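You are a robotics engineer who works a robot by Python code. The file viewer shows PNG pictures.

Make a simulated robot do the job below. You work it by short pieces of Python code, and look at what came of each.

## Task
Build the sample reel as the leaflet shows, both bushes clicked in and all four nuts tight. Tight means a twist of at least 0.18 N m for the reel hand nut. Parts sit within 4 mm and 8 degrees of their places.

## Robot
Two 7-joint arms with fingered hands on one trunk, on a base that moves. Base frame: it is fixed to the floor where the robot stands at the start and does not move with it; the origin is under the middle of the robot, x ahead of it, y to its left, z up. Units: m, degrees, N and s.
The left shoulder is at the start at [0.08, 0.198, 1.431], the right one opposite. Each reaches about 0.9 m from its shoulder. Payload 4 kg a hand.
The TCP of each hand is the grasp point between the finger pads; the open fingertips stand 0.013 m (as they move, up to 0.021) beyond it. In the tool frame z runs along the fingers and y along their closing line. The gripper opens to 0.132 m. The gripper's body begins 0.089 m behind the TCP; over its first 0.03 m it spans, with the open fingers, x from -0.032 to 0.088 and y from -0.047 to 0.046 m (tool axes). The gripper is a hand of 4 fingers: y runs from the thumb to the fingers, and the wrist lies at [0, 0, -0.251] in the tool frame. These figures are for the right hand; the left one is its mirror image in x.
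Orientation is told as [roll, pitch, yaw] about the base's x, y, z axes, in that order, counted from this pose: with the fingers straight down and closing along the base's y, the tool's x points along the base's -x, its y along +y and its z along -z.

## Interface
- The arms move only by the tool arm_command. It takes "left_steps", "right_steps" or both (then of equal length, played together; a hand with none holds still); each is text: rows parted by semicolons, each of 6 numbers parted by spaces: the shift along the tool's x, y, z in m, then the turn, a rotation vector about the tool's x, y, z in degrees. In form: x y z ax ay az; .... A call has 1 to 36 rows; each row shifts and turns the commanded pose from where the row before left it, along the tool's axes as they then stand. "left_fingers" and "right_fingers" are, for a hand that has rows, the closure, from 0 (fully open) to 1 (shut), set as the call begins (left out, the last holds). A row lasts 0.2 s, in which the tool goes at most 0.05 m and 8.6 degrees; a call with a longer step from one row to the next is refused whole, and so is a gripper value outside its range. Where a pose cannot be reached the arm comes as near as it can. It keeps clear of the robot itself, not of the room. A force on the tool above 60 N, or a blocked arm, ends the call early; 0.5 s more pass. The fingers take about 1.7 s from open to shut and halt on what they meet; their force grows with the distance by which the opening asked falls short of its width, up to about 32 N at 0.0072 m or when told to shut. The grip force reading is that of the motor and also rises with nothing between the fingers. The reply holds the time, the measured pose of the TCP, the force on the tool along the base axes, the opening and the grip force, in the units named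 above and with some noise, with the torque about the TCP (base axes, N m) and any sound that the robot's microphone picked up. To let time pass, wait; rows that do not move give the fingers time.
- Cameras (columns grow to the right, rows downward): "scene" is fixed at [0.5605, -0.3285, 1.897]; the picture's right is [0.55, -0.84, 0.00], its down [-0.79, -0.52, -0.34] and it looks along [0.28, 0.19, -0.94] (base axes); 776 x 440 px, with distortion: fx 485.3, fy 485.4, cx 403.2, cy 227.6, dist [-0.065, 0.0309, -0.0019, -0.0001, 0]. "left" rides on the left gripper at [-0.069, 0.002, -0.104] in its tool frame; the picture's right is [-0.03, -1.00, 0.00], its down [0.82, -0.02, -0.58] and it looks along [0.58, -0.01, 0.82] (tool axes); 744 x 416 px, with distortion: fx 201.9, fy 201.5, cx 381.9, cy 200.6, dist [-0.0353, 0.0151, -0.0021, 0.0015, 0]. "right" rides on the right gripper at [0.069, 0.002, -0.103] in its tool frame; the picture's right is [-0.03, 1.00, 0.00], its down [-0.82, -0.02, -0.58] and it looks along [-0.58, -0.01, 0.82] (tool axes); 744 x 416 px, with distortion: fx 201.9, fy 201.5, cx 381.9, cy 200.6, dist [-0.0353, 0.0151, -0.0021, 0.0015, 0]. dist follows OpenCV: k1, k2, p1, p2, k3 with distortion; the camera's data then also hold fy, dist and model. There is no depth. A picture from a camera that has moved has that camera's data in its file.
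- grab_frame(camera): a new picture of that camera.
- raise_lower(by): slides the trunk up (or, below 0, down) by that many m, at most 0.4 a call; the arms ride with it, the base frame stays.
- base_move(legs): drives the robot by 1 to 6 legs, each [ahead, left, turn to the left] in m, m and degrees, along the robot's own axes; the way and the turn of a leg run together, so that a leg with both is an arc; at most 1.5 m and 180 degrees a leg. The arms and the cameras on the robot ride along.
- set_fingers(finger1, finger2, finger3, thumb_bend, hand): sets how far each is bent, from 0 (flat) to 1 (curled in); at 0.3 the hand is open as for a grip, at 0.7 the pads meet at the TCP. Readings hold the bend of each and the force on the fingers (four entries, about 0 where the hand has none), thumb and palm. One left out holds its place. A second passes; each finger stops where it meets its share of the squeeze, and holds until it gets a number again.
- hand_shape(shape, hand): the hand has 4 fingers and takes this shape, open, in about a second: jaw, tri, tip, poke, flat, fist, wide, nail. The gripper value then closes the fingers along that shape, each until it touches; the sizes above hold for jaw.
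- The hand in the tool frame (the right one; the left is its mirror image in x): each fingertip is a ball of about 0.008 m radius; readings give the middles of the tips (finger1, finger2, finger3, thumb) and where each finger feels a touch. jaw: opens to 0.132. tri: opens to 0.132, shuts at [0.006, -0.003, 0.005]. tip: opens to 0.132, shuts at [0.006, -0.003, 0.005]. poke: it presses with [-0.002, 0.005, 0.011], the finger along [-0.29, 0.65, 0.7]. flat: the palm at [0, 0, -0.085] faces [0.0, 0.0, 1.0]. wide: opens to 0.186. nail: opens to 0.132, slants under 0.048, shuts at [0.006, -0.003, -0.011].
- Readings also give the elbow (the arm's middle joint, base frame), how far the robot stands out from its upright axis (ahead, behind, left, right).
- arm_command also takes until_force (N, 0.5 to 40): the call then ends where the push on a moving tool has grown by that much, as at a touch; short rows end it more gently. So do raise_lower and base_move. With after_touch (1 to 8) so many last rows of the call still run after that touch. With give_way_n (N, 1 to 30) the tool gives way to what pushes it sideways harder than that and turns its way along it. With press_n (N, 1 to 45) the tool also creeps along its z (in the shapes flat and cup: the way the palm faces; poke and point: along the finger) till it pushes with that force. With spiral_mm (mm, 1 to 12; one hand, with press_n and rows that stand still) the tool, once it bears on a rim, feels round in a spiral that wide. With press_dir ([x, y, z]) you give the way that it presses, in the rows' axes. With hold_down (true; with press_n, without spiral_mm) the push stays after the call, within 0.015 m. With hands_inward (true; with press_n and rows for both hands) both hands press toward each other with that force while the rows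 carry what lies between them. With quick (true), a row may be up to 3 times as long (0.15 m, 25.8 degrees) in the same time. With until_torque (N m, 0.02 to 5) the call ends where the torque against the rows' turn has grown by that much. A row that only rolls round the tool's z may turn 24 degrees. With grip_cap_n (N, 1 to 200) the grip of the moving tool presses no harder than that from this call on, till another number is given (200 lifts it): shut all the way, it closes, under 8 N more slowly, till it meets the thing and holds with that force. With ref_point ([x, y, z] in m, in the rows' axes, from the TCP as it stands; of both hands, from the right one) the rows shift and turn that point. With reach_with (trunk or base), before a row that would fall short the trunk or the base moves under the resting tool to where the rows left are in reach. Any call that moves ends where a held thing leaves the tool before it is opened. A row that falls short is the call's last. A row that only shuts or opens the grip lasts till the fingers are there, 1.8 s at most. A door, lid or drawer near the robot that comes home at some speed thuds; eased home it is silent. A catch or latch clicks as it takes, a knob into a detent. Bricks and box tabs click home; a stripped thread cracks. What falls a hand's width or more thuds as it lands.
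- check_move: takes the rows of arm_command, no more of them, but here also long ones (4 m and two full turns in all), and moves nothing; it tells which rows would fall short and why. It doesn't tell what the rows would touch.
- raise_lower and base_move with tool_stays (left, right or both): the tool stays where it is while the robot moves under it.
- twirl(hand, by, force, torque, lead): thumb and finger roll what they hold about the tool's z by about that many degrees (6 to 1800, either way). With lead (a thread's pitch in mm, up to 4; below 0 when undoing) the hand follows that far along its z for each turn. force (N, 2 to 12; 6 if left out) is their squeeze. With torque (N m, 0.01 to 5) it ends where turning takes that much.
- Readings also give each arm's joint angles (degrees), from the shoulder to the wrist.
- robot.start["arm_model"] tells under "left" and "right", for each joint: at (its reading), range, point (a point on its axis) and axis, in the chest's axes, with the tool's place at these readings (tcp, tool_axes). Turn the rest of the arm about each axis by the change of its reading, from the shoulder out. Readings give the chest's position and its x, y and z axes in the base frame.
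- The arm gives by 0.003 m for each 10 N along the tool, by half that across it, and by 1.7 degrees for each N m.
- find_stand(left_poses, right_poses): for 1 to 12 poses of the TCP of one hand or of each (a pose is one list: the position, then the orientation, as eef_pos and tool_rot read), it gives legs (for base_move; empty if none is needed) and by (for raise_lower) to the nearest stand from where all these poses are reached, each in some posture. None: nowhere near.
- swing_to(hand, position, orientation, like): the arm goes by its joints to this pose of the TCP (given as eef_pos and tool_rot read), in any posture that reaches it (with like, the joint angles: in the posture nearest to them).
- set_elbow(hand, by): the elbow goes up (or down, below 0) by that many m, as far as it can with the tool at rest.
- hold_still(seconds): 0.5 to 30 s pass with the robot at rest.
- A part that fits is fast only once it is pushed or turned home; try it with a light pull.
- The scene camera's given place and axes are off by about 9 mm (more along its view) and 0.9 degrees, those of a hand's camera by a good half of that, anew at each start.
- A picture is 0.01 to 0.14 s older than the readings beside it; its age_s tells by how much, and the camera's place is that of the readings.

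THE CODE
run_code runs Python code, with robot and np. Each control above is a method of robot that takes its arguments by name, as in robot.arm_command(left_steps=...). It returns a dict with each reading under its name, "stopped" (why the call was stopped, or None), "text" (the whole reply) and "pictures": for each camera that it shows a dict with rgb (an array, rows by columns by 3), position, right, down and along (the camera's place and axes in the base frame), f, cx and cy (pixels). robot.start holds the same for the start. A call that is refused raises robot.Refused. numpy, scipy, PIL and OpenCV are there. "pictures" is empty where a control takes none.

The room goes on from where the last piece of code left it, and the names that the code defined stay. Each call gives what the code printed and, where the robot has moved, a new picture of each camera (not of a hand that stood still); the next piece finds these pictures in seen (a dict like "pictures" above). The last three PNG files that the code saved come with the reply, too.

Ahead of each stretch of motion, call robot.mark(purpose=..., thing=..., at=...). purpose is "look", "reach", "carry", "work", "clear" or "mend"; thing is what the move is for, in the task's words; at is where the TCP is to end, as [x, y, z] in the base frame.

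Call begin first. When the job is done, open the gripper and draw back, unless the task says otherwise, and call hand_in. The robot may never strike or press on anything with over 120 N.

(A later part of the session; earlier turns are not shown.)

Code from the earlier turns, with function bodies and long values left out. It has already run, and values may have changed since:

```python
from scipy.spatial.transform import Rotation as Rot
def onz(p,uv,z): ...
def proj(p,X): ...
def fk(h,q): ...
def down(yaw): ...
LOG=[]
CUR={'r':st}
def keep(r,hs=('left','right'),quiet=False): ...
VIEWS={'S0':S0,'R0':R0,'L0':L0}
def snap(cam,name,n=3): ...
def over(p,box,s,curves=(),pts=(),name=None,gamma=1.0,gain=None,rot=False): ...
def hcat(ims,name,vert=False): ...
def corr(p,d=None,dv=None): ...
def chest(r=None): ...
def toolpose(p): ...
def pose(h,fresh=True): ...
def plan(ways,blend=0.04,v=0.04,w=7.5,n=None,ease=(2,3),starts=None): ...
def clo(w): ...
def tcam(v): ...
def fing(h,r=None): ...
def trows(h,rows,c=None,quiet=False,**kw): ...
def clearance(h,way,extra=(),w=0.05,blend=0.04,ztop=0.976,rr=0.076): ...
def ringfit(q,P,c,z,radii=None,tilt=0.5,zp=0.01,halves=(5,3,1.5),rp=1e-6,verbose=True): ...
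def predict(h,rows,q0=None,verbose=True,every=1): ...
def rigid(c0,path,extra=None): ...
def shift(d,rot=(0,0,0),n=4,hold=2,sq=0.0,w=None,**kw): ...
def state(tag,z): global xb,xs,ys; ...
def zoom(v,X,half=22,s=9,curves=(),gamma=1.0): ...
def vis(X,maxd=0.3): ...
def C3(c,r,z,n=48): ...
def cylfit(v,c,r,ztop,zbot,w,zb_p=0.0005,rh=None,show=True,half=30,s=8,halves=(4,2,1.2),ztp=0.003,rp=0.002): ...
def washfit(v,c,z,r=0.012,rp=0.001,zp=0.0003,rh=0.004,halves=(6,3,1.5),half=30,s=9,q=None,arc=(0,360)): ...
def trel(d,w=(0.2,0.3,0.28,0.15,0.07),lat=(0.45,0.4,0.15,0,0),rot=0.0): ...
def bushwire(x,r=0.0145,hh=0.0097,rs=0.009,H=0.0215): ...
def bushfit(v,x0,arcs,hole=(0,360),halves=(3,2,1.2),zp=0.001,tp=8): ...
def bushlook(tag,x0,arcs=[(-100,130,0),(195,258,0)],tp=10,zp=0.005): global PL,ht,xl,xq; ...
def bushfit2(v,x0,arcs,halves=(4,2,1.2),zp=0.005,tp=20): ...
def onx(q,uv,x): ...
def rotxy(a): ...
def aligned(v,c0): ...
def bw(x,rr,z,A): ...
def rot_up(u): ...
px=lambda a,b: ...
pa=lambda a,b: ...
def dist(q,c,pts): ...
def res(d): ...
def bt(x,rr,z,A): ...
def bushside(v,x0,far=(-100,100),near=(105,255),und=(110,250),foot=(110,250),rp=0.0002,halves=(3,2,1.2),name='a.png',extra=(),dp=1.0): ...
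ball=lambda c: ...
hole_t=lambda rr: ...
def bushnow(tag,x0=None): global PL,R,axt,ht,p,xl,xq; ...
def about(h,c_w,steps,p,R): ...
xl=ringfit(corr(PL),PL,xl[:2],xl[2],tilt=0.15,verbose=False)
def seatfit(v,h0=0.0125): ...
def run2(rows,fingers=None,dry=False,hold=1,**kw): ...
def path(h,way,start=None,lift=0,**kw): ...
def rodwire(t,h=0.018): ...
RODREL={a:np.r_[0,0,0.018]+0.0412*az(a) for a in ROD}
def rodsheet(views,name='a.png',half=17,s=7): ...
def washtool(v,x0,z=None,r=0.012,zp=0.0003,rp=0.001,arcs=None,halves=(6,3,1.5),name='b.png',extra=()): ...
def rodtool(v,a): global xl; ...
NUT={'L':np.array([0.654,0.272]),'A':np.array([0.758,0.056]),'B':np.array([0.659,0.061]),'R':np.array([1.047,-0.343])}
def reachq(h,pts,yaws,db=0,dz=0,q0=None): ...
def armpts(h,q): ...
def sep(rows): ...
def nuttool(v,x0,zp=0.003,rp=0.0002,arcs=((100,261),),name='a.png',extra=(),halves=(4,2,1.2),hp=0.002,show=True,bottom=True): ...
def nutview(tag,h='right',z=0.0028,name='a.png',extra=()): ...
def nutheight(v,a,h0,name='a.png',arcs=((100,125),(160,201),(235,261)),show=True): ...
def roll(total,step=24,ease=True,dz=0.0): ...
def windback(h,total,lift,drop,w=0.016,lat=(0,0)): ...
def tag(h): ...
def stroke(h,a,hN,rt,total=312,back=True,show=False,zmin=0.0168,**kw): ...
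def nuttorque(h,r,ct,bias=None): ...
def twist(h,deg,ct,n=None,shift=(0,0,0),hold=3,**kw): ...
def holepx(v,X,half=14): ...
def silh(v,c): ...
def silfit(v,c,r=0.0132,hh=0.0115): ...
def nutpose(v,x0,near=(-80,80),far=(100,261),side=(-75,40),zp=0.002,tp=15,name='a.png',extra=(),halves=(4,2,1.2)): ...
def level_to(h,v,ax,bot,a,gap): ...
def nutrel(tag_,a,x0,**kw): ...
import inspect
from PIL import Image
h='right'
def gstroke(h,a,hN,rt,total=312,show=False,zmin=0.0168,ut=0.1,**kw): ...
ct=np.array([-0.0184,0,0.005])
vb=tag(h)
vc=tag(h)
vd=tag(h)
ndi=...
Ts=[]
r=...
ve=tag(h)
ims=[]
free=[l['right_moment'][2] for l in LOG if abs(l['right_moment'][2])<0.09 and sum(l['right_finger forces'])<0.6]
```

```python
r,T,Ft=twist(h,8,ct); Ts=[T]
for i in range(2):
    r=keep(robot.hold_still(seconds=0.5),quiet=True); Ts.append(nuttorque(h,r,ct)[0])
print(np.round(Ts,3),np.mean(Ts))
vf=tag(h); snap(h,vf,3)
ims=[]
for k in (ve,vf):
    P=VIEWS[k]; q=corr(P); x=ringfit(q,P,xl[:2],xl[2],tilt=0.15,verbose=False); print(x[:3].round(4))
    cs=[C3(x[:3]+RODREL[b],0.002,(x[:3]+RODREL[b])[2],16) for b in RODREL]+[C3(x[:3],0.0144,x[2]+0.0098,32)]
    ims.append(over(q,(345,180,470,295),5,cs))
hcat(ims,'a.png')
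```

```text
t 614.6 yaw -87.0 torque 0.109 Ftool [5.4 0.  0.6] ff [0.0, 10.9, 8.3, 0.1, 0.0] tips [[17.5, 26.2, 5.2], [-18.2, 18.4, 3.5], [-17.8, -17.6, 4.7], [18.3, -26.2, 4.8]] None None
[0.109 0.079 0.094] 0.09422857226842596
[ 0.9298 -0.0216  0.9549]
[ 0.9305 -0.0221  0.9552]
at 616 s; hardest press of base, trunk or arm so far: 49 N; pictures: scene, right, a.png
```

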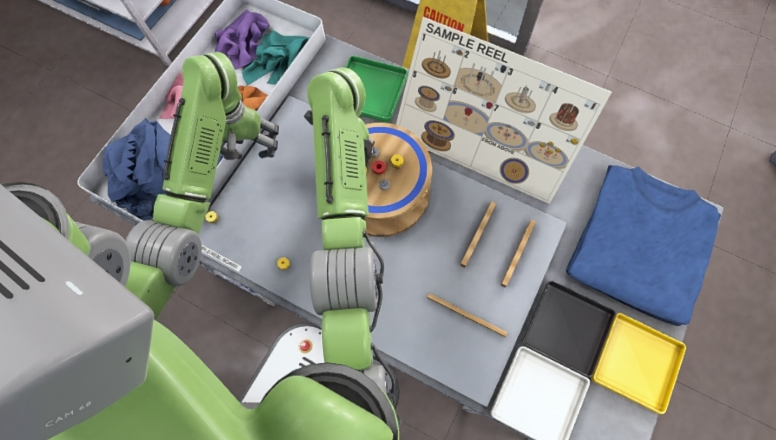

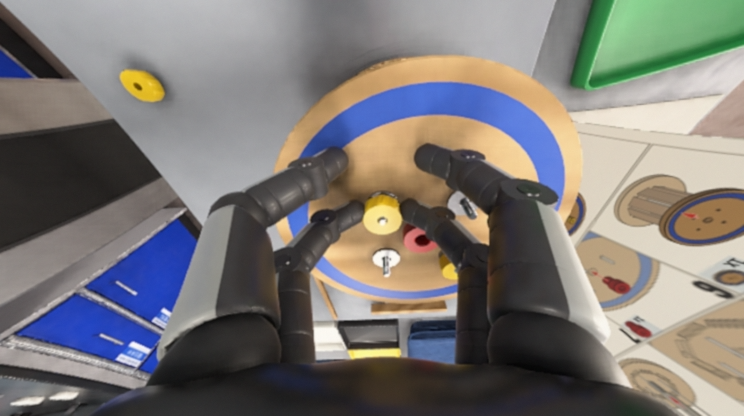

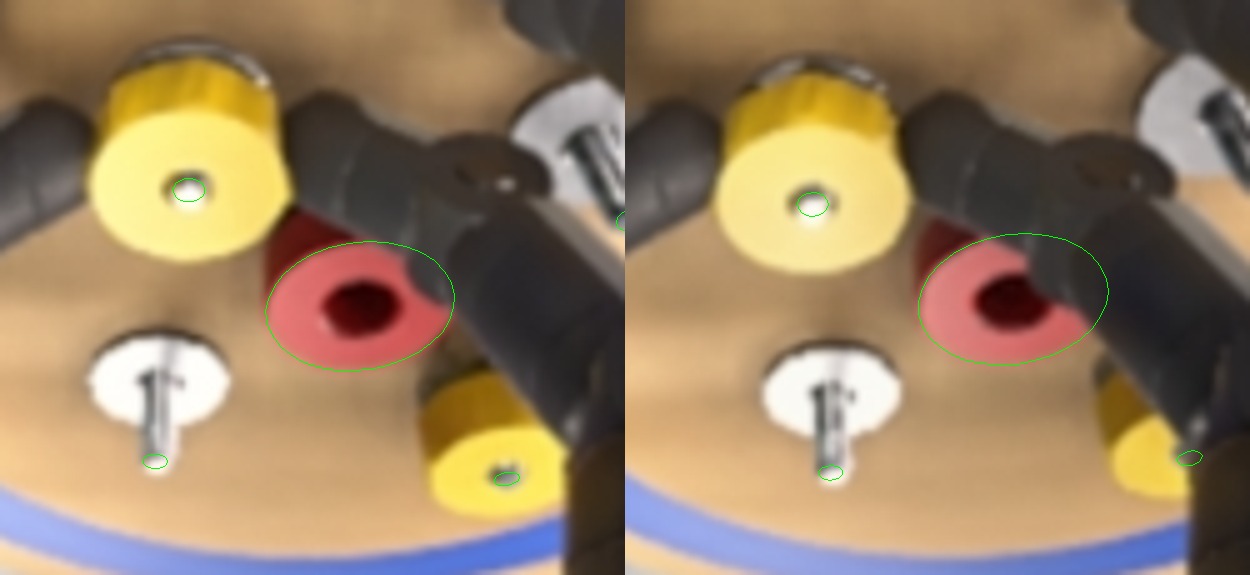

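```python
def yblob(P,guess,z=0.8312+0.009,rad=25):
    q=corr(P); rgb=P['rgb'].astype(float); u=proj(q,np.r_[guess,z])
    m=(rgb[...,0]>120)&(rgb[...,1]>100)&(rgb[...,2]<0.55*rgb[...,1])
    lab,n=ndi.label(m); best=None
    for l in range(1,n+1):
        yy,xx=np.nonzero(lab==l)
        if len(xx)<30: continue
        d=np.hypot(xx.mean()-u[0],yy.mean()-u[1])
        if d<rad and (best is None or d<best[0]): best=(d,xx.mean(),yy.mean(),len(xx))
    if best is None: return None
    return onz(q,(best[1],best[2]),z),best
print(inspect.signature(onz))
for k in (ve,vf):
    try: print(k,yblob(VIEWS[k],NUT['B']))
    except Exception as e: print(e)
for y in (0,20,40,60):
    way=[(pose('right')[0]+[0,0,0.035],pose('right')[1]),(np.r_[0.76,0.045,0.99],down((-87+y)/2)),(np.r_[NUT['B'],0.90],down(y))]
    rows=path('right',way); w_,q_=predict('right',rows,verbose=False); print(y,len(rows),w_,np.round(q_),clearance('right',way),sep({'right':rows}))
```

```text
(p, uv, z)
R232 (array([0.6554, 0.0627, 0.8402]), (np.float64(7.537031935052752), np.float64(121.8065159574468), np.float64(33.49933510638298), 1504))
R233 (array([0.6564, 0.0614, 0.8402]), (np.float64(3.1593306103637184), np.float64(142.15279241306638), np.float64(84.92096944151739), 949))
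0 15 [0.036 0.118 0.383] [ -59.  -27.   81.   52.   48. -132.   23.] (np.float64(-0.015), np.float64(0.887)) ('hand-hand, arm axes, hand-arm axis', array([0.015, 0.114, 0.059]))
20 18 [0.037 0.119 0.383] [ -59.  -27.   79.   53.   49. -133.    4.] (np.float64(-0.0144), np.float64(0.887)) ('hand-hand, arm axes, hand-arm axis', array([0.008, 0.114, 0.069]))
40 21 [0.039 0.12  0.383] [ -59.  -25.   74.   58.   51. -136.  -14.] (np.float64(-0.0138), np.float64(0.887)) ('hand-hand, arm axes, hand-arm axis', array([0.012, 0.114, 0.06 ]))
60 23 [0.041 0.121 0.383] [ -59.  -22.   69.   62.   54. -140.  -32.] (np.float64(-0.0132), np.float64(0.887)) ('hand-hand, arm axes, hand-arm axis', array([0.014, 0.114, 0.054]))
at 616 s; hardest press of base, trunk or arm so far: 49 N; pictures: none, as the robot has not moved
```

```python
NUT['B']=np.array([0.657,0.0615]); RC=np.array([0.9305,-0.0215])
rod=lambda b: np.r_[RC+RODREL[b][:2],0.972]
for dz in (0.0,0.05,0.08,0.09):
    print('dz',dz)
    print(' L pick ',reachq('left',[np.r_[0.70,0.30,1.0],np.r_[0.654,0.254,0.85]],[260,275],dz=dz))
    print(' L pick2',reachq('left',[np.r_[0.70,0.30,1.0],np.r_[0.654,0.272,0.85]],[260,275],dz=dz))
    print(' L rod  ',reachq('left',[np.r_[0.8,0.2,1.0],rod(50.8)],[260,320],dz=dz))
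    print(' R pick ',reachq('right',[np.r_[0.78,0.0,1.0],np.r_[NUT['B'],0.85]],[-20,40],dz=dz))
    print(' R rod  ',reachq('right',[np.r_[0.78,0.0,1.0],np.r_[0.85,0,1.0],rod(230.8)],[-20,70,154],dz=dz))
P=snap('left',tag('left'),3); Image.fromarray(P['rgb'].astype(np.uint8)).resize((1488,832),Image.BICUBIC).save('a.png')
print(yblob(P,NUT['L']), yblob(P,NUT['B']))
P=snap('scene','Sx',3); Image.fromarray(P['rgb'].astype(np.uint8)).crop((150,150,310,290)).resize((960,840),Image.BICUBIC).save('b.png')
```

```text
dz 0.0
Traceback (most recent call last):
  File "code299", line 6, in <module>
    print(' L pick ',reachq('left',[np.r_[0.70,0.30,1.0],np.r_[0.654,0.254,0.85]],[260,275],dz=dz))
                     ~~~~~~^^^^^^^^^^^^^^^^^^^^^^^^^^^^^^^^^^^^^^^^^^^^^^^^^^^^^^^^^^^^^^^^^^^^^^^
  File "code225", line 5, in reachq
    cp,cR=chest(); cp=cp+cR@[db,0,0]+[0,0,dz]; q=np.array(CUR['r'][h+'_joint angles'] if q0 is None else q0,float); p0,R0,_,_=fk(h,q); p0=cp+cR@p0; R0=cR@R0
                                                                                                                              ~~^^^^^
  File "code7", line 14, in fk
    Ri=rod(m['ax'][i],np.radians(q[i]-m['at'][i])); t=t+R@(m['pt'][i]-Ri@m['pt'][i]); R=R@Ri
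TypeError: <lambda>() takes 1 positional argument but 2 were given
at 616 s; hardest press of base, trunk or arm so far: 49 N; pictures: none, as the robot has not moved
```

```python
rodpos=lambda b: np.r_[RC+RODREL[b][:2],0.972]
def rod(ax,th):
    ax=np.asarray(ax,float); return Rot.from_rotvec(ax/np.linalg.norm(ax)*th).as_matrix()
cp,cR=chest()
for hh in ('left','right'):
    p_,R_,_,_=fk(hh,np.array(CUR['r'][hh+'_joint angles'],float)); print(cp+cR@p_,CUR['r'][hh+'_eef_pos'])
for dz in (0.0,0.05,0.08,0.09):
    print('dz',dz)
    print(' L pick ',reachq('left',[np.r_[0.70,0.30,1.0],np.r_[0.654,0.254,0.85]],[260,275],dz=dz))
    print(' L pick2',reachq('left',[np.r_[0.70,0.30,1.0],np.r_[0.654,0.272,0.85]],[260,275],dz=dz))
    print(' L rod  ',reachq('left',[np.r_[0.8,0.2,1.0],rodpos(50.8)],[260,320],dz=dz))
    print(' R pick ',reachq('right',[np.r_[0.78,0.0,1.0],np.r_[NUT['B'],0.85]],[-20,40],dz=dz))
    print(' R rod  ',reachq('right',[np.r_[0.78,0.0,1.0],np.r_[0.85,0,1.0],rodpos(230.8)],[-20,70,154],dz=dz))
P=snap('left',tag('left'),3); Image.fromarray(P['rgb'].astype(np.uint8)).resize((1488,832),Image.BICUBIC).save('a.png')
print(yblob(P,NUT['L']), yblob(P,NUT['B']))
P=snap('scene','Sx',3); Image.fromarray(P['rgb'].astype(np.uint8)).crop((150,150,310,290)).resize((960,840),Image.BICUBIC).save('b.png')
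```

```text
[0.8145 0.2374 0.9574] [0.8148, 0.238, 0.9567]
[0.8972 0.0268 0.9705] [0.8977, 0.0266, 0.9683]
dz 0.0
 L pick  (array([ 32., -40.,  45., 104., 126., 140.,  94.]), array([-0.013,  0.142, -0.129]), array([ 0.03 ,  0.168, -0.293]), np.float64(0.243), np.float64(0.0), np.float64(-0.029))
 L pick2 (array([ 35., -39.,  46., 101., 126., 140.,  91.]), array([-0.008,  0.138, -0.131]), array([ 0.04 ,  0.171, -0.293]), np.float64(0.254), np.float64(0.0), np.float64(-0.029))
 L rod   (array([-16.,  20.,  39.,  58., 109., 160., 170.]), array([ 0.133,  0.182, -0.158]), array([ 0.29 ,  0.136, -0.212]), np.float64(0.508), np.float64(0.0), np.float64(-0.01))
 R pick  (array([ -60.,  -19.,   56.,   67.,   48., -132.,  -17.]), array([ 0.051, -0.243, -0.159]), array([ 0.118, -0.13 , -0.27 ]), np.float64(0.383), np.float64(0.0), np.float64(0.031))
 R rod   (array([ -24.,    7.,   54.,   57.,   73., -163., -141.]), array([ 0.097, -0.189, -0.166]), array([ 0.246, -0.121, -0.217]), np.float64(0.471), np.float64(0.0), np.float64(0.078))
dz 0.05
 L pick  (array([ 32., -44.,  50.,  92., 138., 121., 107.]), array([-0.022,  0.136, -0.12 ]), array([ 0.024,  0.164, -0.283]), np.float64(0.243), np.float64(0.0), np.float64(-0.025))
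 L pick2 (array([ 35., -43.,  51.,  89., 138., 121., 104.]), array([-0.015,  0.133, -0.123]), array([ 0.035,  0.167, -0.284]), np.float64(0.254), np.float64(0.0), np.float64(-0.024))
 L rod   (array([-16.,  40., -12.,  89., 110., 159., 171.]), array([ 0.182,  0.167, -0.128]), array([ 0.289,  0.136, -0.259]), np.float64(0.509), np.float64(0.0016), np.float64(0.0))
 R pick  (array([ -60.,  -20.,   59.,   55.,   38., -116.,  -27.]), array([ 0.049, -0.248, -0.157]), array([ 0.117, -0.132, -0.265]), np.float64(0.383), np.float64(0.0), np.float64(0.027))
 R rod   (array([ -24.,   12.,   34.,   70.,   66., -155., -148.]), array([ 0.11 , -0.183, -0.164]), array([ 0.243, -0.123, -0.255]), np.float64(0.471), np.float64(0.0), np.float64(0.077))
dz 0.08
 L pick  (array([ 32., -43.,  48.,  88., 142., 114., 111.]), array([-0.019,  0.138, -0.123]), array([ 0.024,  0.164, -0.287]), np.float64(0.243), np.float64(0.0), np.float64(-0.02))
 L pick2 (array([ 35., -41.,  48.,  86., 142., 114., 108.]), array([-0.012,  0.135, -0.127]), array([ 0.035,  0.168, -0.288]), np.float64(0.254), np.float64(0.0), np.float64(-0.02))
 L rod   (array([-16.,  34.,  -3.,  84., 111., 158., 171.]), array([ 0.168,  0.172, -0.139]), array([ 0.28 ,  0.14 , -0.265]), np.float64(0.502), np.float64(0.0221), np.float64(0.004))
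 R pick  (array([ -60.,  -18.,   56.,   53.,   35., -109.,  -30.]), array([ 0.052, -0.243, -0.159]), array([ 0.118, -0.131, -0.271]), np.float64(0.383), np.float64(0.0), np.float64(0.028))
 R rod   (array([ -24.,    9.,   36.,   65.,   56., -143., -159.]), array([ 0.103, -0.186, -0.165]), array([ 0.235, -0.126, -0.258]), np.float64(0.471), np.float64(0.0), np.float64(0.076))
dz 0.09
 L pick  (array([ 32., -42.,  47.,  87., 144., 111., 112.]), array([-0.018,  0.139, -0.125]), array([ 0.025,  0.165, -0.289]), np.float64(0.243), np.float64(0.0), np.float64(-0.019))
 L pick2 (array([ 35., -40.,  47.,  85., 144., 112., 109.]), array([-0.011,  0.136, -0.128]), array([ 0.036,  0.168, -0.29 ]), np.float64(0.254), np.float64(0.0), np.float64(-0.018))
 L rod   (array([-16.,  31.,   2.,  81., 112., 157., 171.]), array([ 0.161,  0.174, -0.144]), array([ 0.279,  0.141, -0.265]), np.float64(0.502), np.float64(0.0274), np.float64(0.006))
 R pick  (array([ -60.,  -18.,   54.,   52.,   34., -107.,  -31.]), array([ 0.053, -0.241, -0.16 ]), array([ 0.118, -0.13 , -0.273]), np.float64(0.383), np.float64(0.0), np.float64(0.029))
 R rod   (array([ -24.,    9.,   36.,   63.,   53., -139., -161.]), array([ 0.102, -0.187, -0.166]), array([ 0.234, -0.127, -0.259]), np.float64(0.471), np.float64(0.0), np.float64(0.075))
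None None
at 616 s; hardest press of base, trunk or arm so far: 49 N; pictures: a.png, b.png
```

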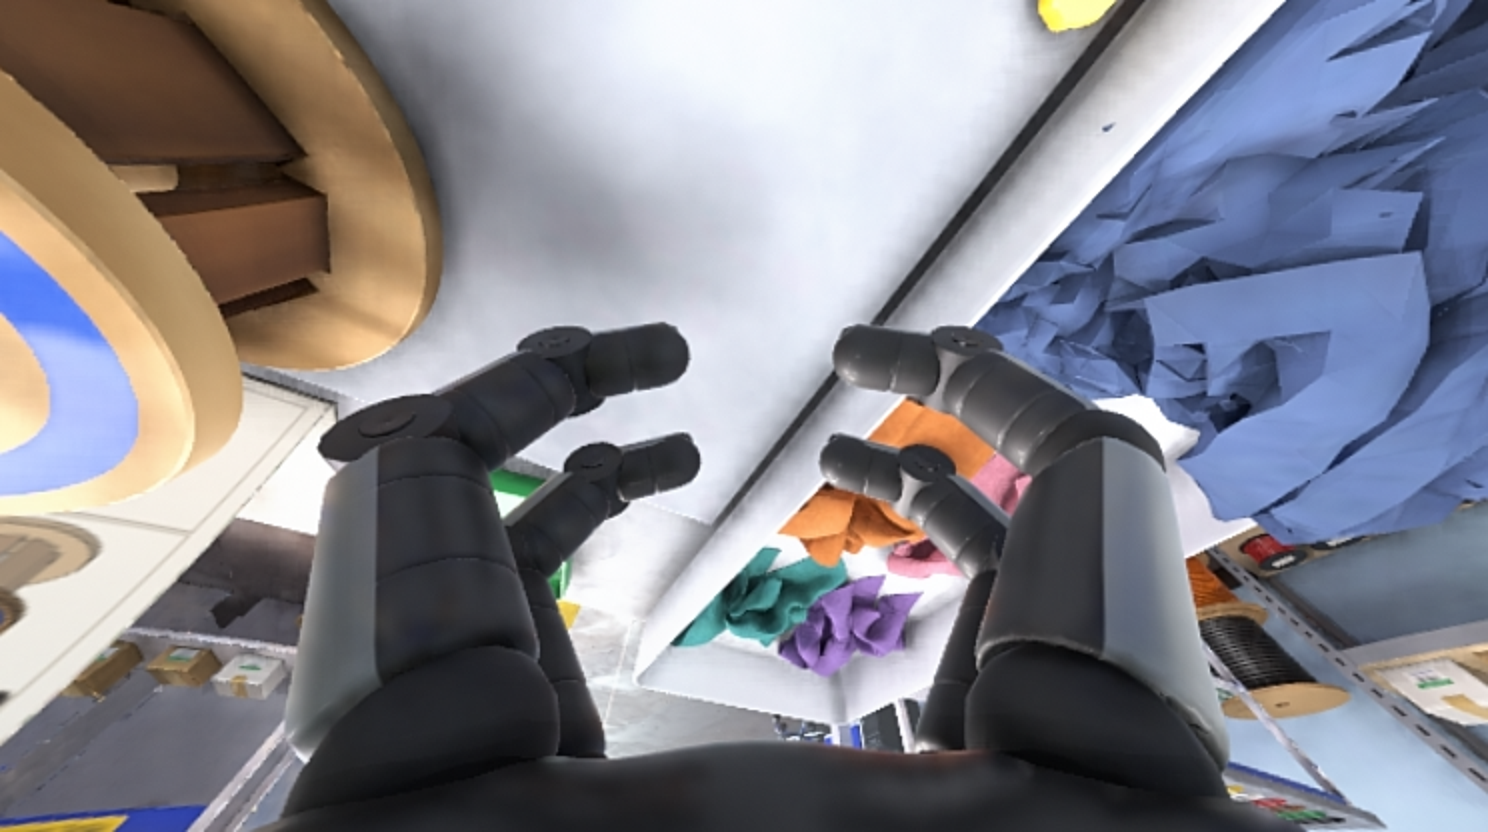

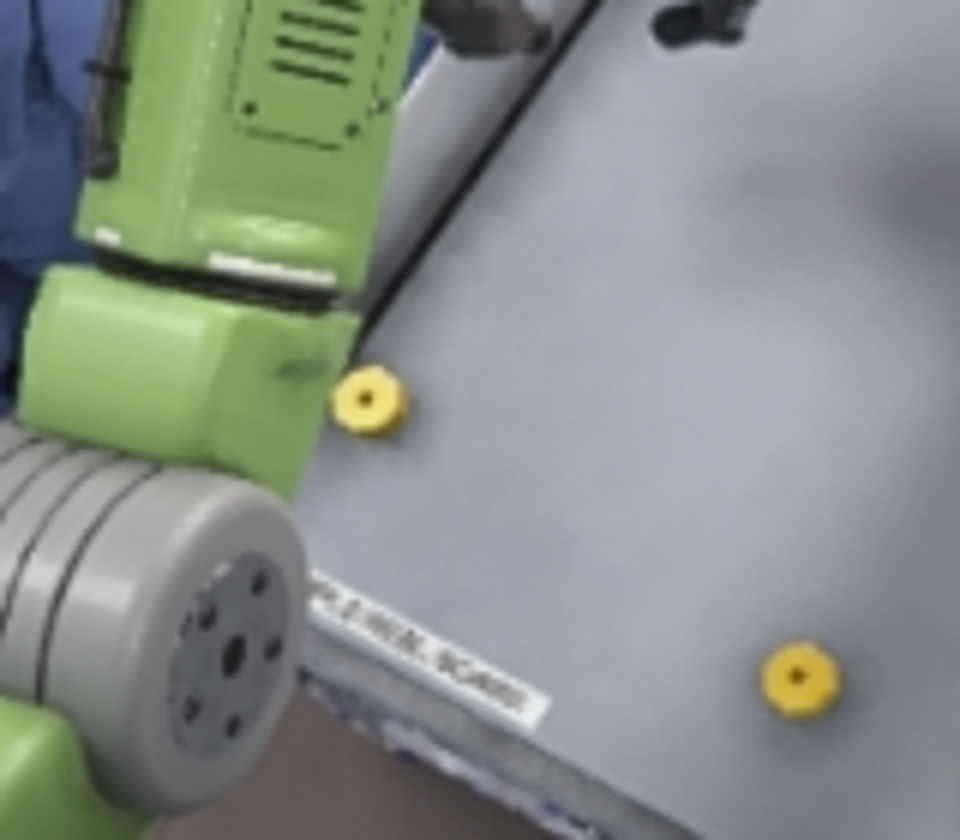

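```python
pR,RR=pose('right'); pL,RL=pose('left')
wayR=[(pR+[0,0,0.04],RR),(np.r_[0.77,0.01,1.0],down(-25)),(np.r_[0.67,0.055,0.93],down(25)),(np.r_[NUT['B'],0.885],down(40))]
wayL=[(np.r_[0.79,0.31,1.0],down(245))]
for wl in ([(np.r_[0.79,0.31,1.0],down(245))],[(np.r_[0.80,0.33,1.0],down(235))],[(np.r_[0.80,0.33,1.0],down(215))]):
    rR=[np.zeros(6)]+path('right',wayR); rL=plan({'left':wl},n=9)['left']
    print(len(rR),sep({'right':rR,'left':rL}),predict('left',rL,verbose=False),predict('right',rR,verbose=False))
print(clearance('right',wayR[1:],rr=0.117,ztop=0.956,w=0.037))
```

```text
22 ('hand-hand, arm axes, hand-arm axis', array([0.076, 0.145, 0.095])) (array([-0.001,  0.156,  0.377]), array([ 26.2446, -25.4568,  94.    ,  48.2213, 111.0063, 158.086 ,  54.8752])) (array([0.031, 0.12 , 0.383]), array([ -59.7771,  -20.8322,   64.1041,   64.9336,   52.7014, -138.2362,  -12.5755]))
22 ('hand-hand, arm axes, hand-arm axis', array([0.078, 0.15 , 0.101])) (array([-0.001,  0.157,  0.378]), array([ 27.9321, -20.1774,  93.7346,  41.4753, 115.4543, 153.0491,  47.6337])) (array([0.031, 0.12 , 0.383]), array([ -59.7771,  -20.8322,   64.1041,   64.9336,   52.7014, -138.2362,  -12.5755]))
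22 ('hand-hand, arm axes, hand-arm axis', array([0.078, 0.15 , 0.102])) (array([-0.001,  0.157,  0.378]), array([ 27.9324, -20.264 ,  94.    ,  41.1728, 115.7424, 152.7137,  27.9234])) (array([0.031, 0.12 , 0.383]), array([ -59.7771,  -20.8322,   64.1041,   64.9336,   52.7014, -138.2362,  -12.5755]))
(np.float64(0.0023), np.float64(0.872))
at 616 s; hardest press of base, trunk or arm so far: 49 N; pictures: none, as the robot has not moved
```

```python
robot.mark(purpose='reach',thing='hand nut',at=[0.657,0.0615,0.885])
rR=[np.zeros(6)]+path('right',wayR); rL=plan({'left':wayL},n=9)['left']
r=run2({'right':rR,'left':rL},fingers={'right':clo(0.038)},grip_cap_n=20); print(r['stopped'])
v=tag('right'); P=snap('right',v,3); print(yblob(P,NUT['B']))
```

```text
t=620.7 stopped: None
  R [0.6583, 0.0593, 0.8841] [-0.4, 0.3, 39.6] F [-0.1, 0.6, 0.1] M [-0.01, 0.05, 0.0] w 0.0384 g 0.0 q [-59.7, -21.7, 66.7, 62.1, 51.6, -137.2, -13.1] chest z 1.3298
  L [0.7909, 0.3102, 1.0021] [-0.1, -0.1, -114.9] F [-0.6, 0.1, -0.7] M [0.01, -0.02, -0.02] w 0.0358 g 0.1 q [26.5, -24.6, 92.8, 48.8, 109.7, 159.7, 53.2] chest z 1.3298
  * hardest press of base, trunk or arm so far : 49 N
  * stops so far : 1
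None
(array([0.6601, 0.0625, 0.8402]), (np.float64(3.929469137923336), np.float64(382.43002257336343), np.float64(164.0079006772009), 886))
at 621 s; hardest press of base, trunk or arm so far: 49 N; pictures: scene, right, left
```

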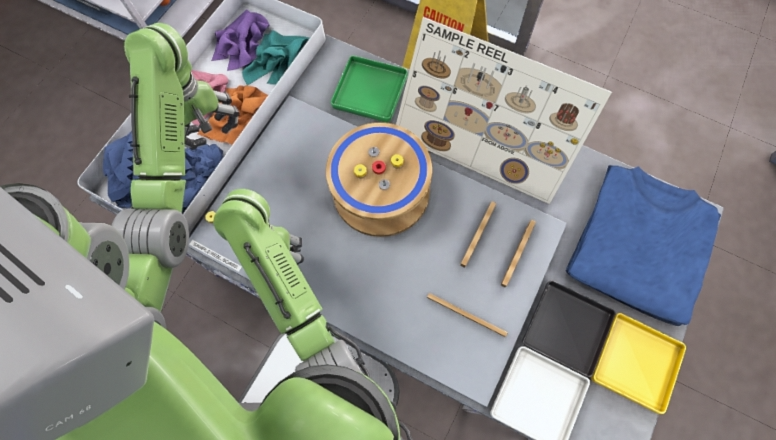

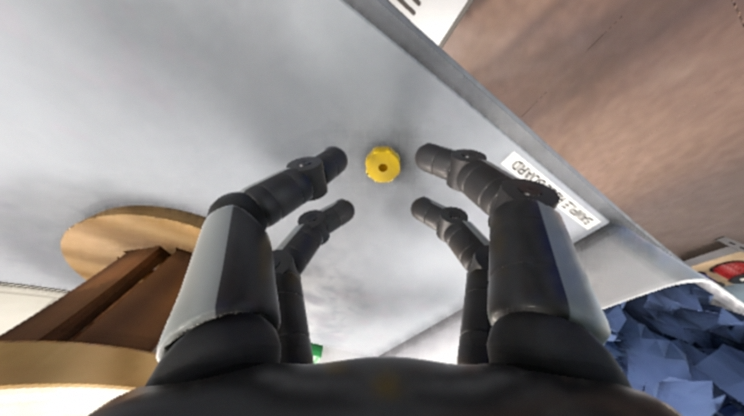

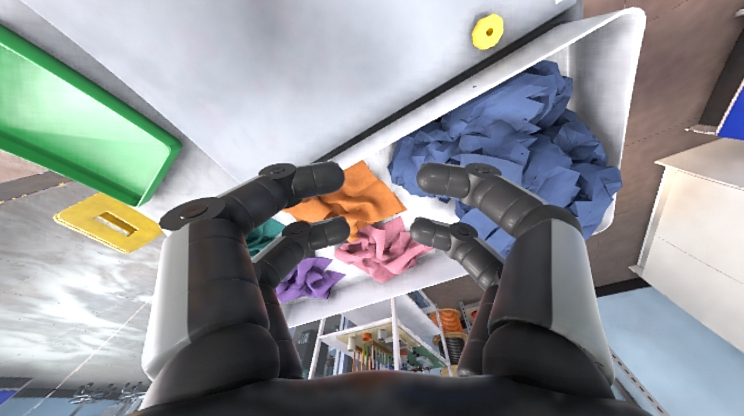

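```python
h='right'; p,R=toolpose(VIEWS[v]); x0=R.T@(np.array([0.660,0.0625,0.8312+0.0145])-p); print(p,x0)
x=nuttool(v,x0,zp=0.0007); print(x.round(4), p+R@x[:3])
```

```text
[0.6578 0.0594 0.8854] [-0.0039  0.0013  0.0397]
fit [-0.0043  0.0012  0.0398  0.013   0.0097  0.0032] n 113 med px 0.18
[-0.0043  0.0012  0.0398  0.013   0.0097  0.0032] [0.6604 0.0627 0.8456]
at 621 s; hardest press of base, trunk or arm so far: 49 N; pictures: a.png
```

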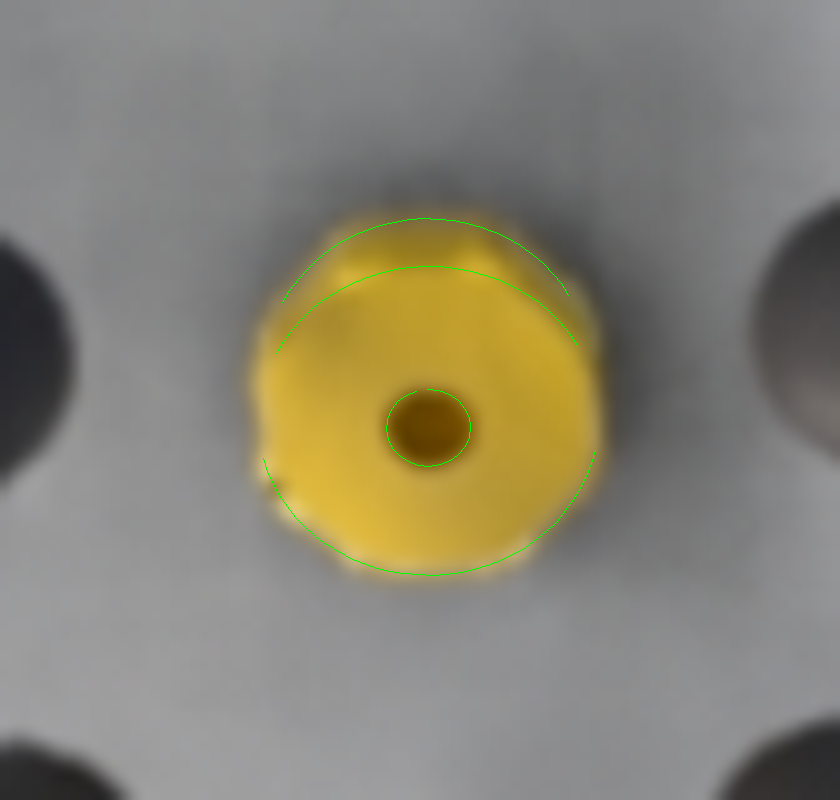

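```python
robot.mark(purpose='reach',thing='hand nut',at=[0.660,0.0627,0.849])
d=np.array([x[0],x[1],x[2]-0.0028])
r=trows(h,trel(d),c=clo(0.02)); assert not r['stopped']
v=tag(h); snap(h,v,3); x=nuttool(v,np.array([0,0,0.0028]),zp=0.001); print(x.round(4))
```

```text
t=622.1 stopped: None
  R [0.66, 0.0633, 0.8465] [0.0, 0.1, 39.7] F [0.4, 0.2, 0.0] M [0.01, -0.01, -0.02] w 0.0195 g 0.1 q [-59.5, -19.5, 60.6, 60.3, 44.9, -126.9, -20.1] chest z 1.3333
  * right_touch : [[0.0168, 0.0154, 0.0144], None, None, None]
  * hardest press of base, trunk or arm so far : 49 N
  * stops so far : 1
  tips [[0.0178, 0.0163, 0.0041], [-0.0177, 0.0159, 0.0037], [-0.0175, -0.0159, 0.0051], [0.0181, -0.0173, 0.0056]] bend [0.65, 0.66, 0.65, 0.64] ff [0.5, 0.0, 0.0, 0.0, 0.0, 0.0]
fit [-0.0018 -0.0011  0.003   0.0131  0.0114  0.0032] n 113 med px 0.17
[-0.0018 -0.0011  0.003   0.0131  0.0114  0.0032]
at 622 s; hardest press of base, trunk or arm so far: 49 N; pictures: scene, right, a.png
```

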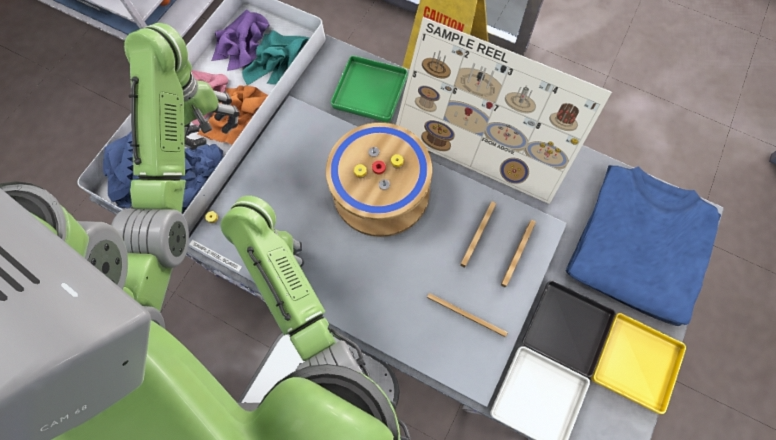

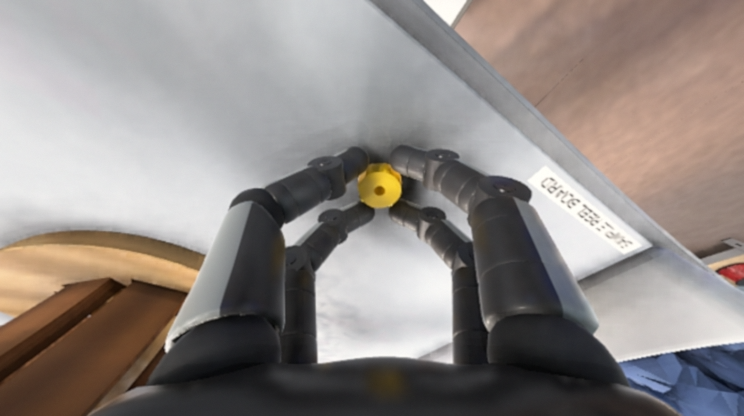

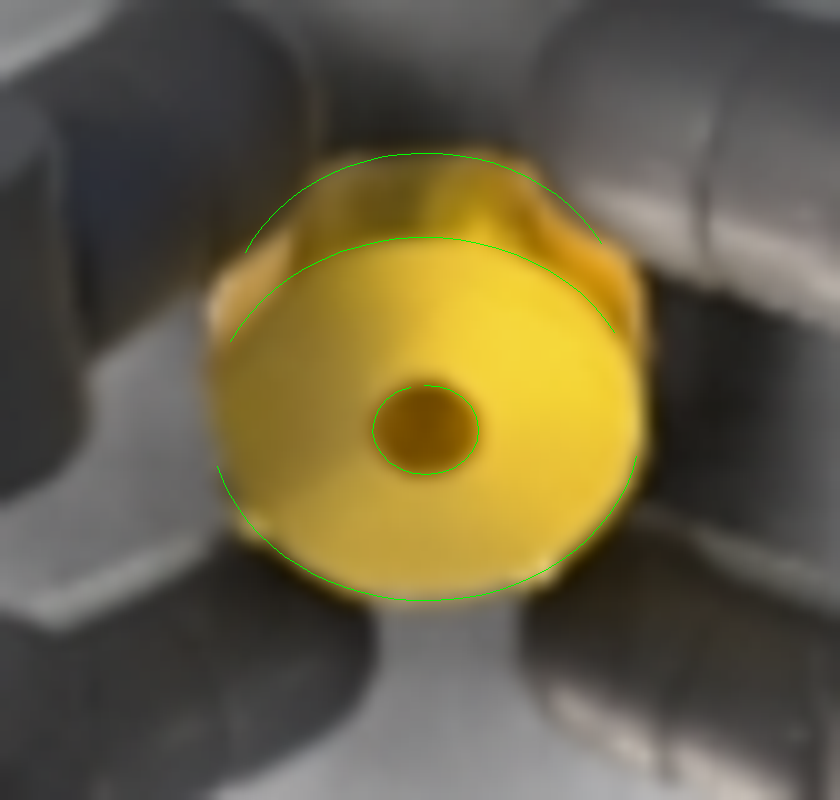

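```python
r=trows(h,[np.array([-0.0004,-0.0008,-0.0022,0,0,0]),np.zeros(6)]); assert not r['stopped']
r=keep(robot.set_fingers(finger1=0.72,finger2=0.72,finger3=0.72,thumb_bend=0.72,hand=h),hs=(h,)); fing(h)
v=tag(h); snap(h,v,3); x,ax=nutpose(v,[0,0,0.001,0,0]); print(x.round(4))
```

```text
t=622.6 stopped: None
  R [0.6609, 0.0638, 0.8477] [-0.1, 0.1, 39.5] F [0.0, -0.3, -0.1] M [0.01, 0.03, -0.04] w 0.0201 g 0.0 q [-59.4, -19.6, 61.0, 60.4, 45.2, -127.3, -19.9] chest z 1.3333
  * hardest press of base, trunk or arm so far : 49 N
  * stops so far : 1
t=623.9 stopped: None
  R [0.661, 0.0636, 0.8477] [-0.1, 0.1, 39.5] F [0.0, -0.6, -0.5] M [0.0, -0.01, -0.01] w 0.0 g 0.1 q [-59.4, -19.6, 61.0, 60.4, 45.2, -127.3, -19.9] chest z 1.3333
  * right_mean force : [0.11, -0.2, -0.22]
  * hardest press of base, trunk or arm so far : 49 N
  * stops so far : 1
  tips [[0.0179, 0.0073, 0.0045], [-0.0181, 0.0055, 0.0041], [-0.0174, -0.0078, 0.0044], [0.019, -0.0055, 0.0039]] bend [0.71, 0.71, 0.7, 0.71] ff [0.0, 0.0, 0.0, 0.0, 0.0, 0.1]
fit [-0.0022  0.      0.0037 -2.1989 -5.8385  0.0125  0.0097  0.0113] n 126 med px 0.19
axis [-0.102  0.038  0.994] bottom [-0.0036  0.0006  0.0181]
[-0.0022  0.      0.0037 -2.1989 -5.8385  0.0125  0.0097  0.0113]
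at 624 s; hardest press of base, trunk or arm so far: 49 N; pictures: scene, right, a.png
```

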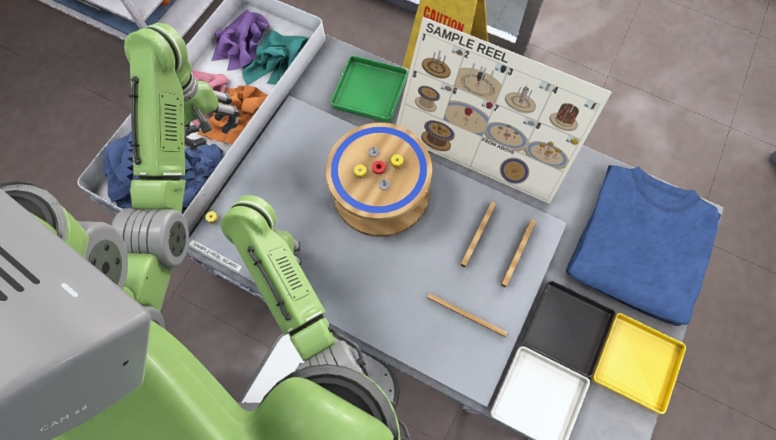

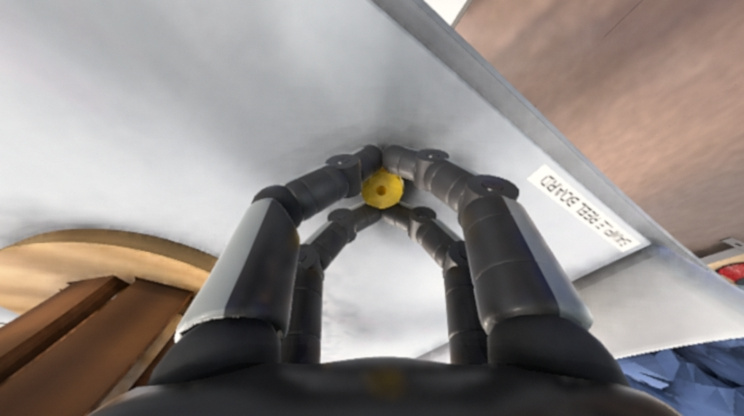

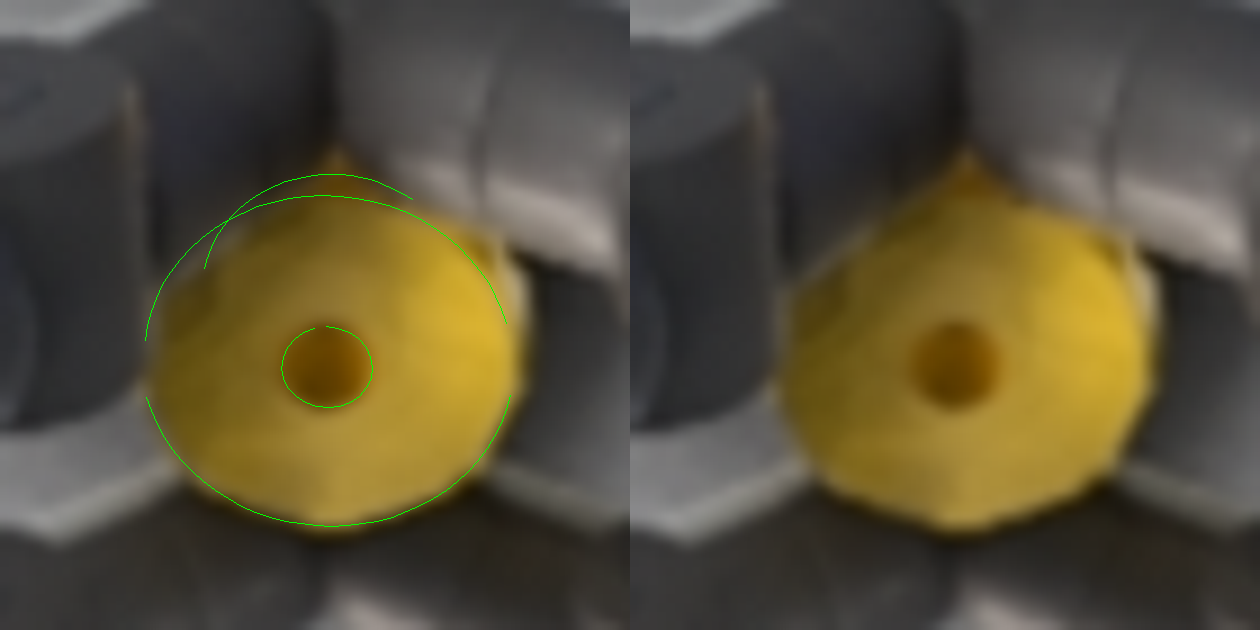

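```python
robot.mark(purpose='carry',thing='hand nut',at=[0.904,-0.053,0.975])
v0=v
r=trows(h,[np.array([0,0,-0.008,0,0,0])]*3); print(r['stopped'])
v=tag(h); snap(h,v,3)
ims=[Image.fromarray(VIEWS[k]['rgb'].astype(np.uint8)).crop((340,150,425,225)).resize((630,556),Image.BICUBIC) for k in (v0,v)]
hcat(ims,'a.png')
```

```text
t=625.1 stopped: None
  R [0.6608, 0.0617, 0.872] [-0.1, 0.0, 39.6] F [-0.2, 0.1, 0.2] M [0.0, 0.0, 0.04] w 0.0 g 0.2 q [-59.5, -21.2, 65.5, 59.2, 47.0, -130.2, -18.0] chest z 1.3379
  * hardest press of base, trunk or arm so far : 49 N
  * stops so far : 1
None
at 625 s; hardest press of base, trunk or arm so far: 49 N; pictures: scene, right, a.png
```

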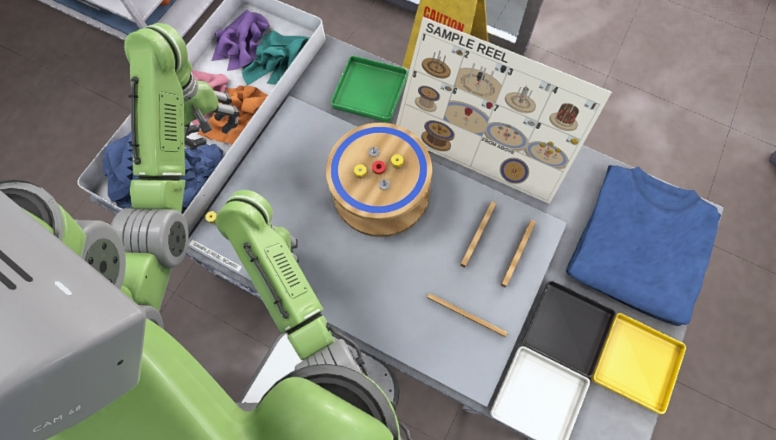

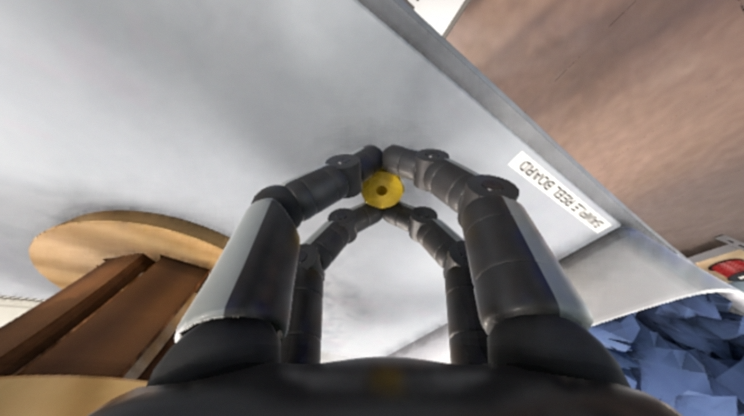

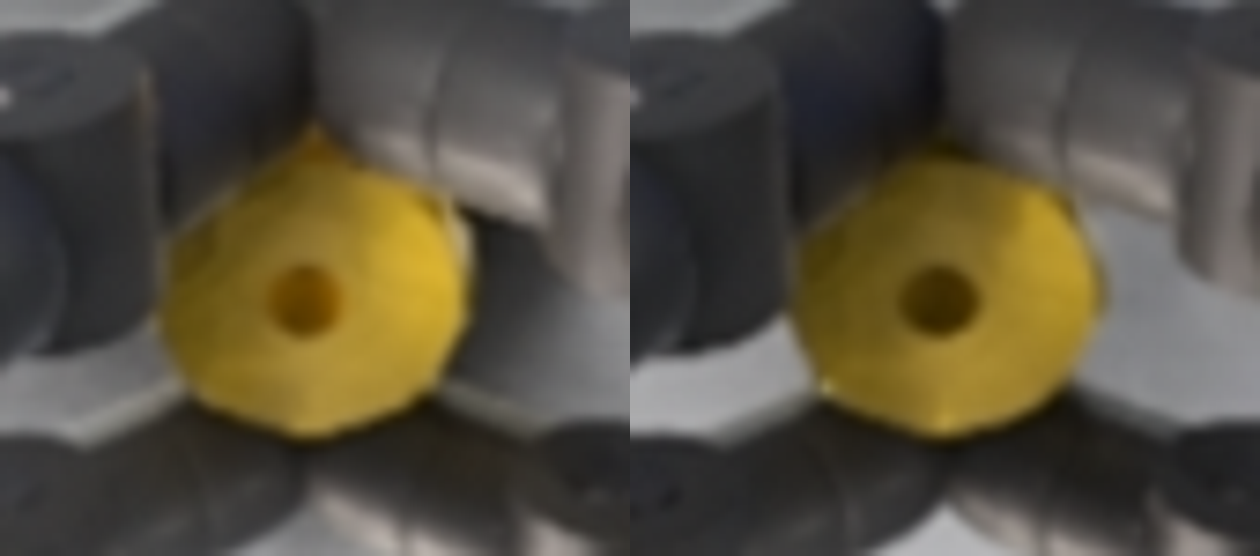

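```python
a=230.8; tgt=np.r_[RC+RODREL[a][:2],0.998]
way=[(np.r_[0.72,0.03,0.99],down(75)),(np.r_[0.88,-0.043,1.02],down(140)),(tgt,down(154))]
rows=path(h,way); print(len(rows),clearance(h,way,rr=0.117,ztop=0.956,w=0.0),clearance(h,way,w=0.0),sep({h:rows}),predict(h,rows,verbose=False))
r=run2({h:rows}); print(r['stopped'])
v=tag(h); P=snap(h,v,3); rt,xr=rodtool(v,a); print('rod tip in tool',rt.round(4),xr)
qt=tcam(v); p,R=toolpose(P)
hcat([over(qt,(330,130,435,235),6,c_,gamma=0.7) for c_ in ([C3([0,0],0.0127,0.0,36),C3([0,0],0.0032,0.0,36),C3(rt,0.002,rt[2],16)],[])],'a.png')
```

```text
18 (np.float64(0.029), np.float64(0.8607)) (np.float64(0.009), np.float64(0.8607)) ('hand-hand, arm axes, hand-arm axis', array([0.13 , 0.151, 0.1  ])) (array([0.038, 0.121, 0.387]), array([ -24.7196,    6.1221,   60.992 ,   50.7004,   73.1239, -162.7904, -141.1581]))
t=629.1 stopped: None
  R [0.9056, -0.0513, 0.9991] [0.3, -0.3, 154.1] F [0.8, -0.5, -0.3] M [0.02, 0.01, 0.02] w 0.0 g 0.0 q [-24.7, 7.0, 57.4, 52.8, 72.2, -161.7, -142.3] chest z 1.3515
  * hardest press of base, trunk or arm so far : 49 N
  * stops so far : 1
None
rod tip in tool [-0.0012  0.0022  0.0273] [ 0.9295 -0.0224  0.9552  0.118  -0.0218  0.0883  0.1041]
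at 629 s; hardest press of base, trunk or arm so far: 49 N; pictures: scene, right, a.png
```

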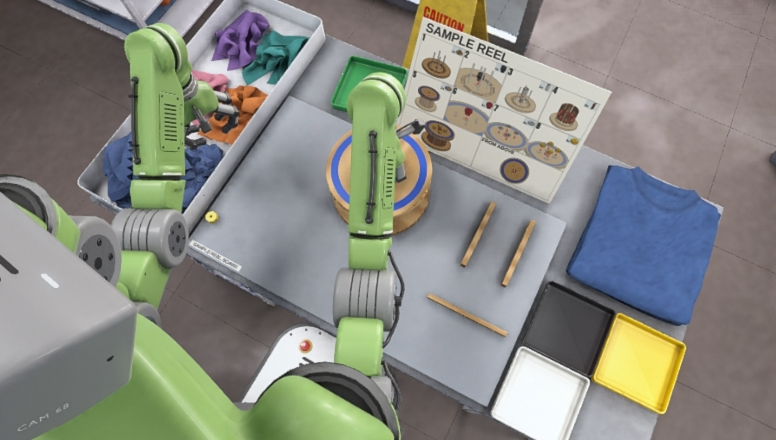

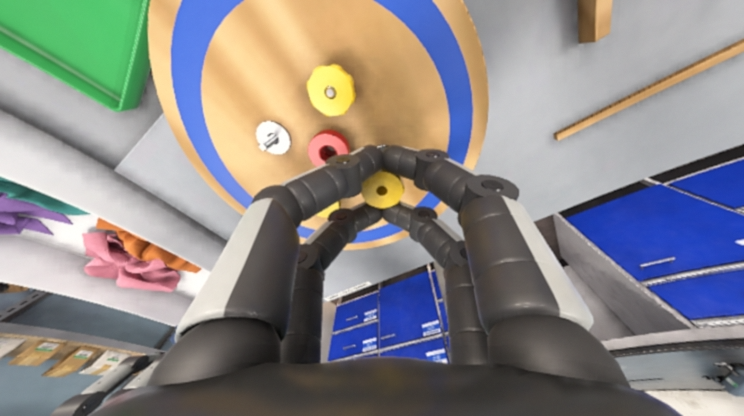

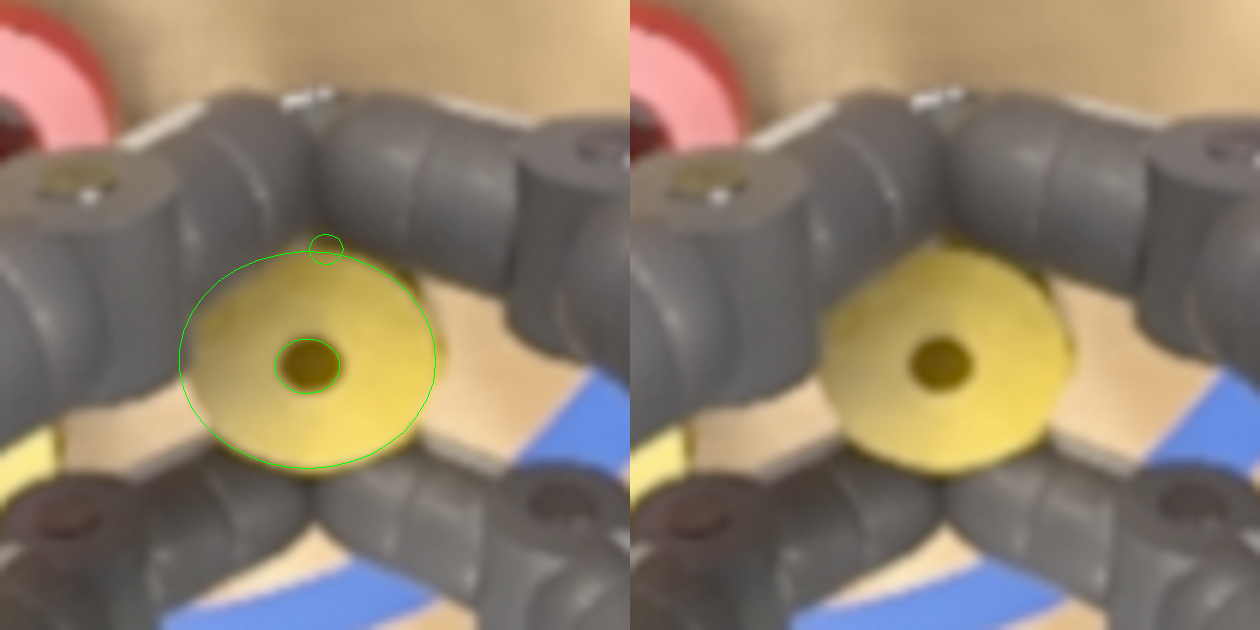

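```python
d=np.array([rt[0],rt[1]-0.0005,rt[2]-0.0170])
r=trows(h,[np.r_[d[0]*p_,d[1]*p_,d[2]*q_,0,0,0] for p_,q_ in ((0.6,0.35),(0.4,0.4),(0,0.25),(0,0))]); assert not r['stopped']
v=tag(h); P=snap(h,v,3); rt,xr=rodtool(v,a); print('rod tip in tool',rt.round(4),xr)
q=corr(P); cs=[C3(xr[:3]+RODREL[b],0.002,(xr[:3]+RODREL[b])[2],16) for b in RODREL]+[C3(xr[:3],0.0144,xr[2]+0.0098,32)]
over(q,(230,60,430,230),6,cs,name='a.png')
```

```text
t=630.1 stopped: None
  R [0.9042, -0.0528, 0.9879] [0.3, -0.2, 154.0] F [-0.2, -0.6, 0.1] M [-0.01, -0.02, -0.02] w 0.0 g 0.0 q [-24.7, 6.0, 56.4, 53.6, 68.5, -157.7, -145.8] chest z 1.3512
  * hardest press of base, trunk or arm so far : 49 N
  * stops so far : 1
rod tip in tool [-0.0009  0.0004  0.0163] [ 0.9295 -0.0222  0.9544  0.1462 -0.2686  0.0883  0.1041]
at 630 s; hardest press of base, trunk or arm so far: 49 N; pictures: scene, right, a.png
```

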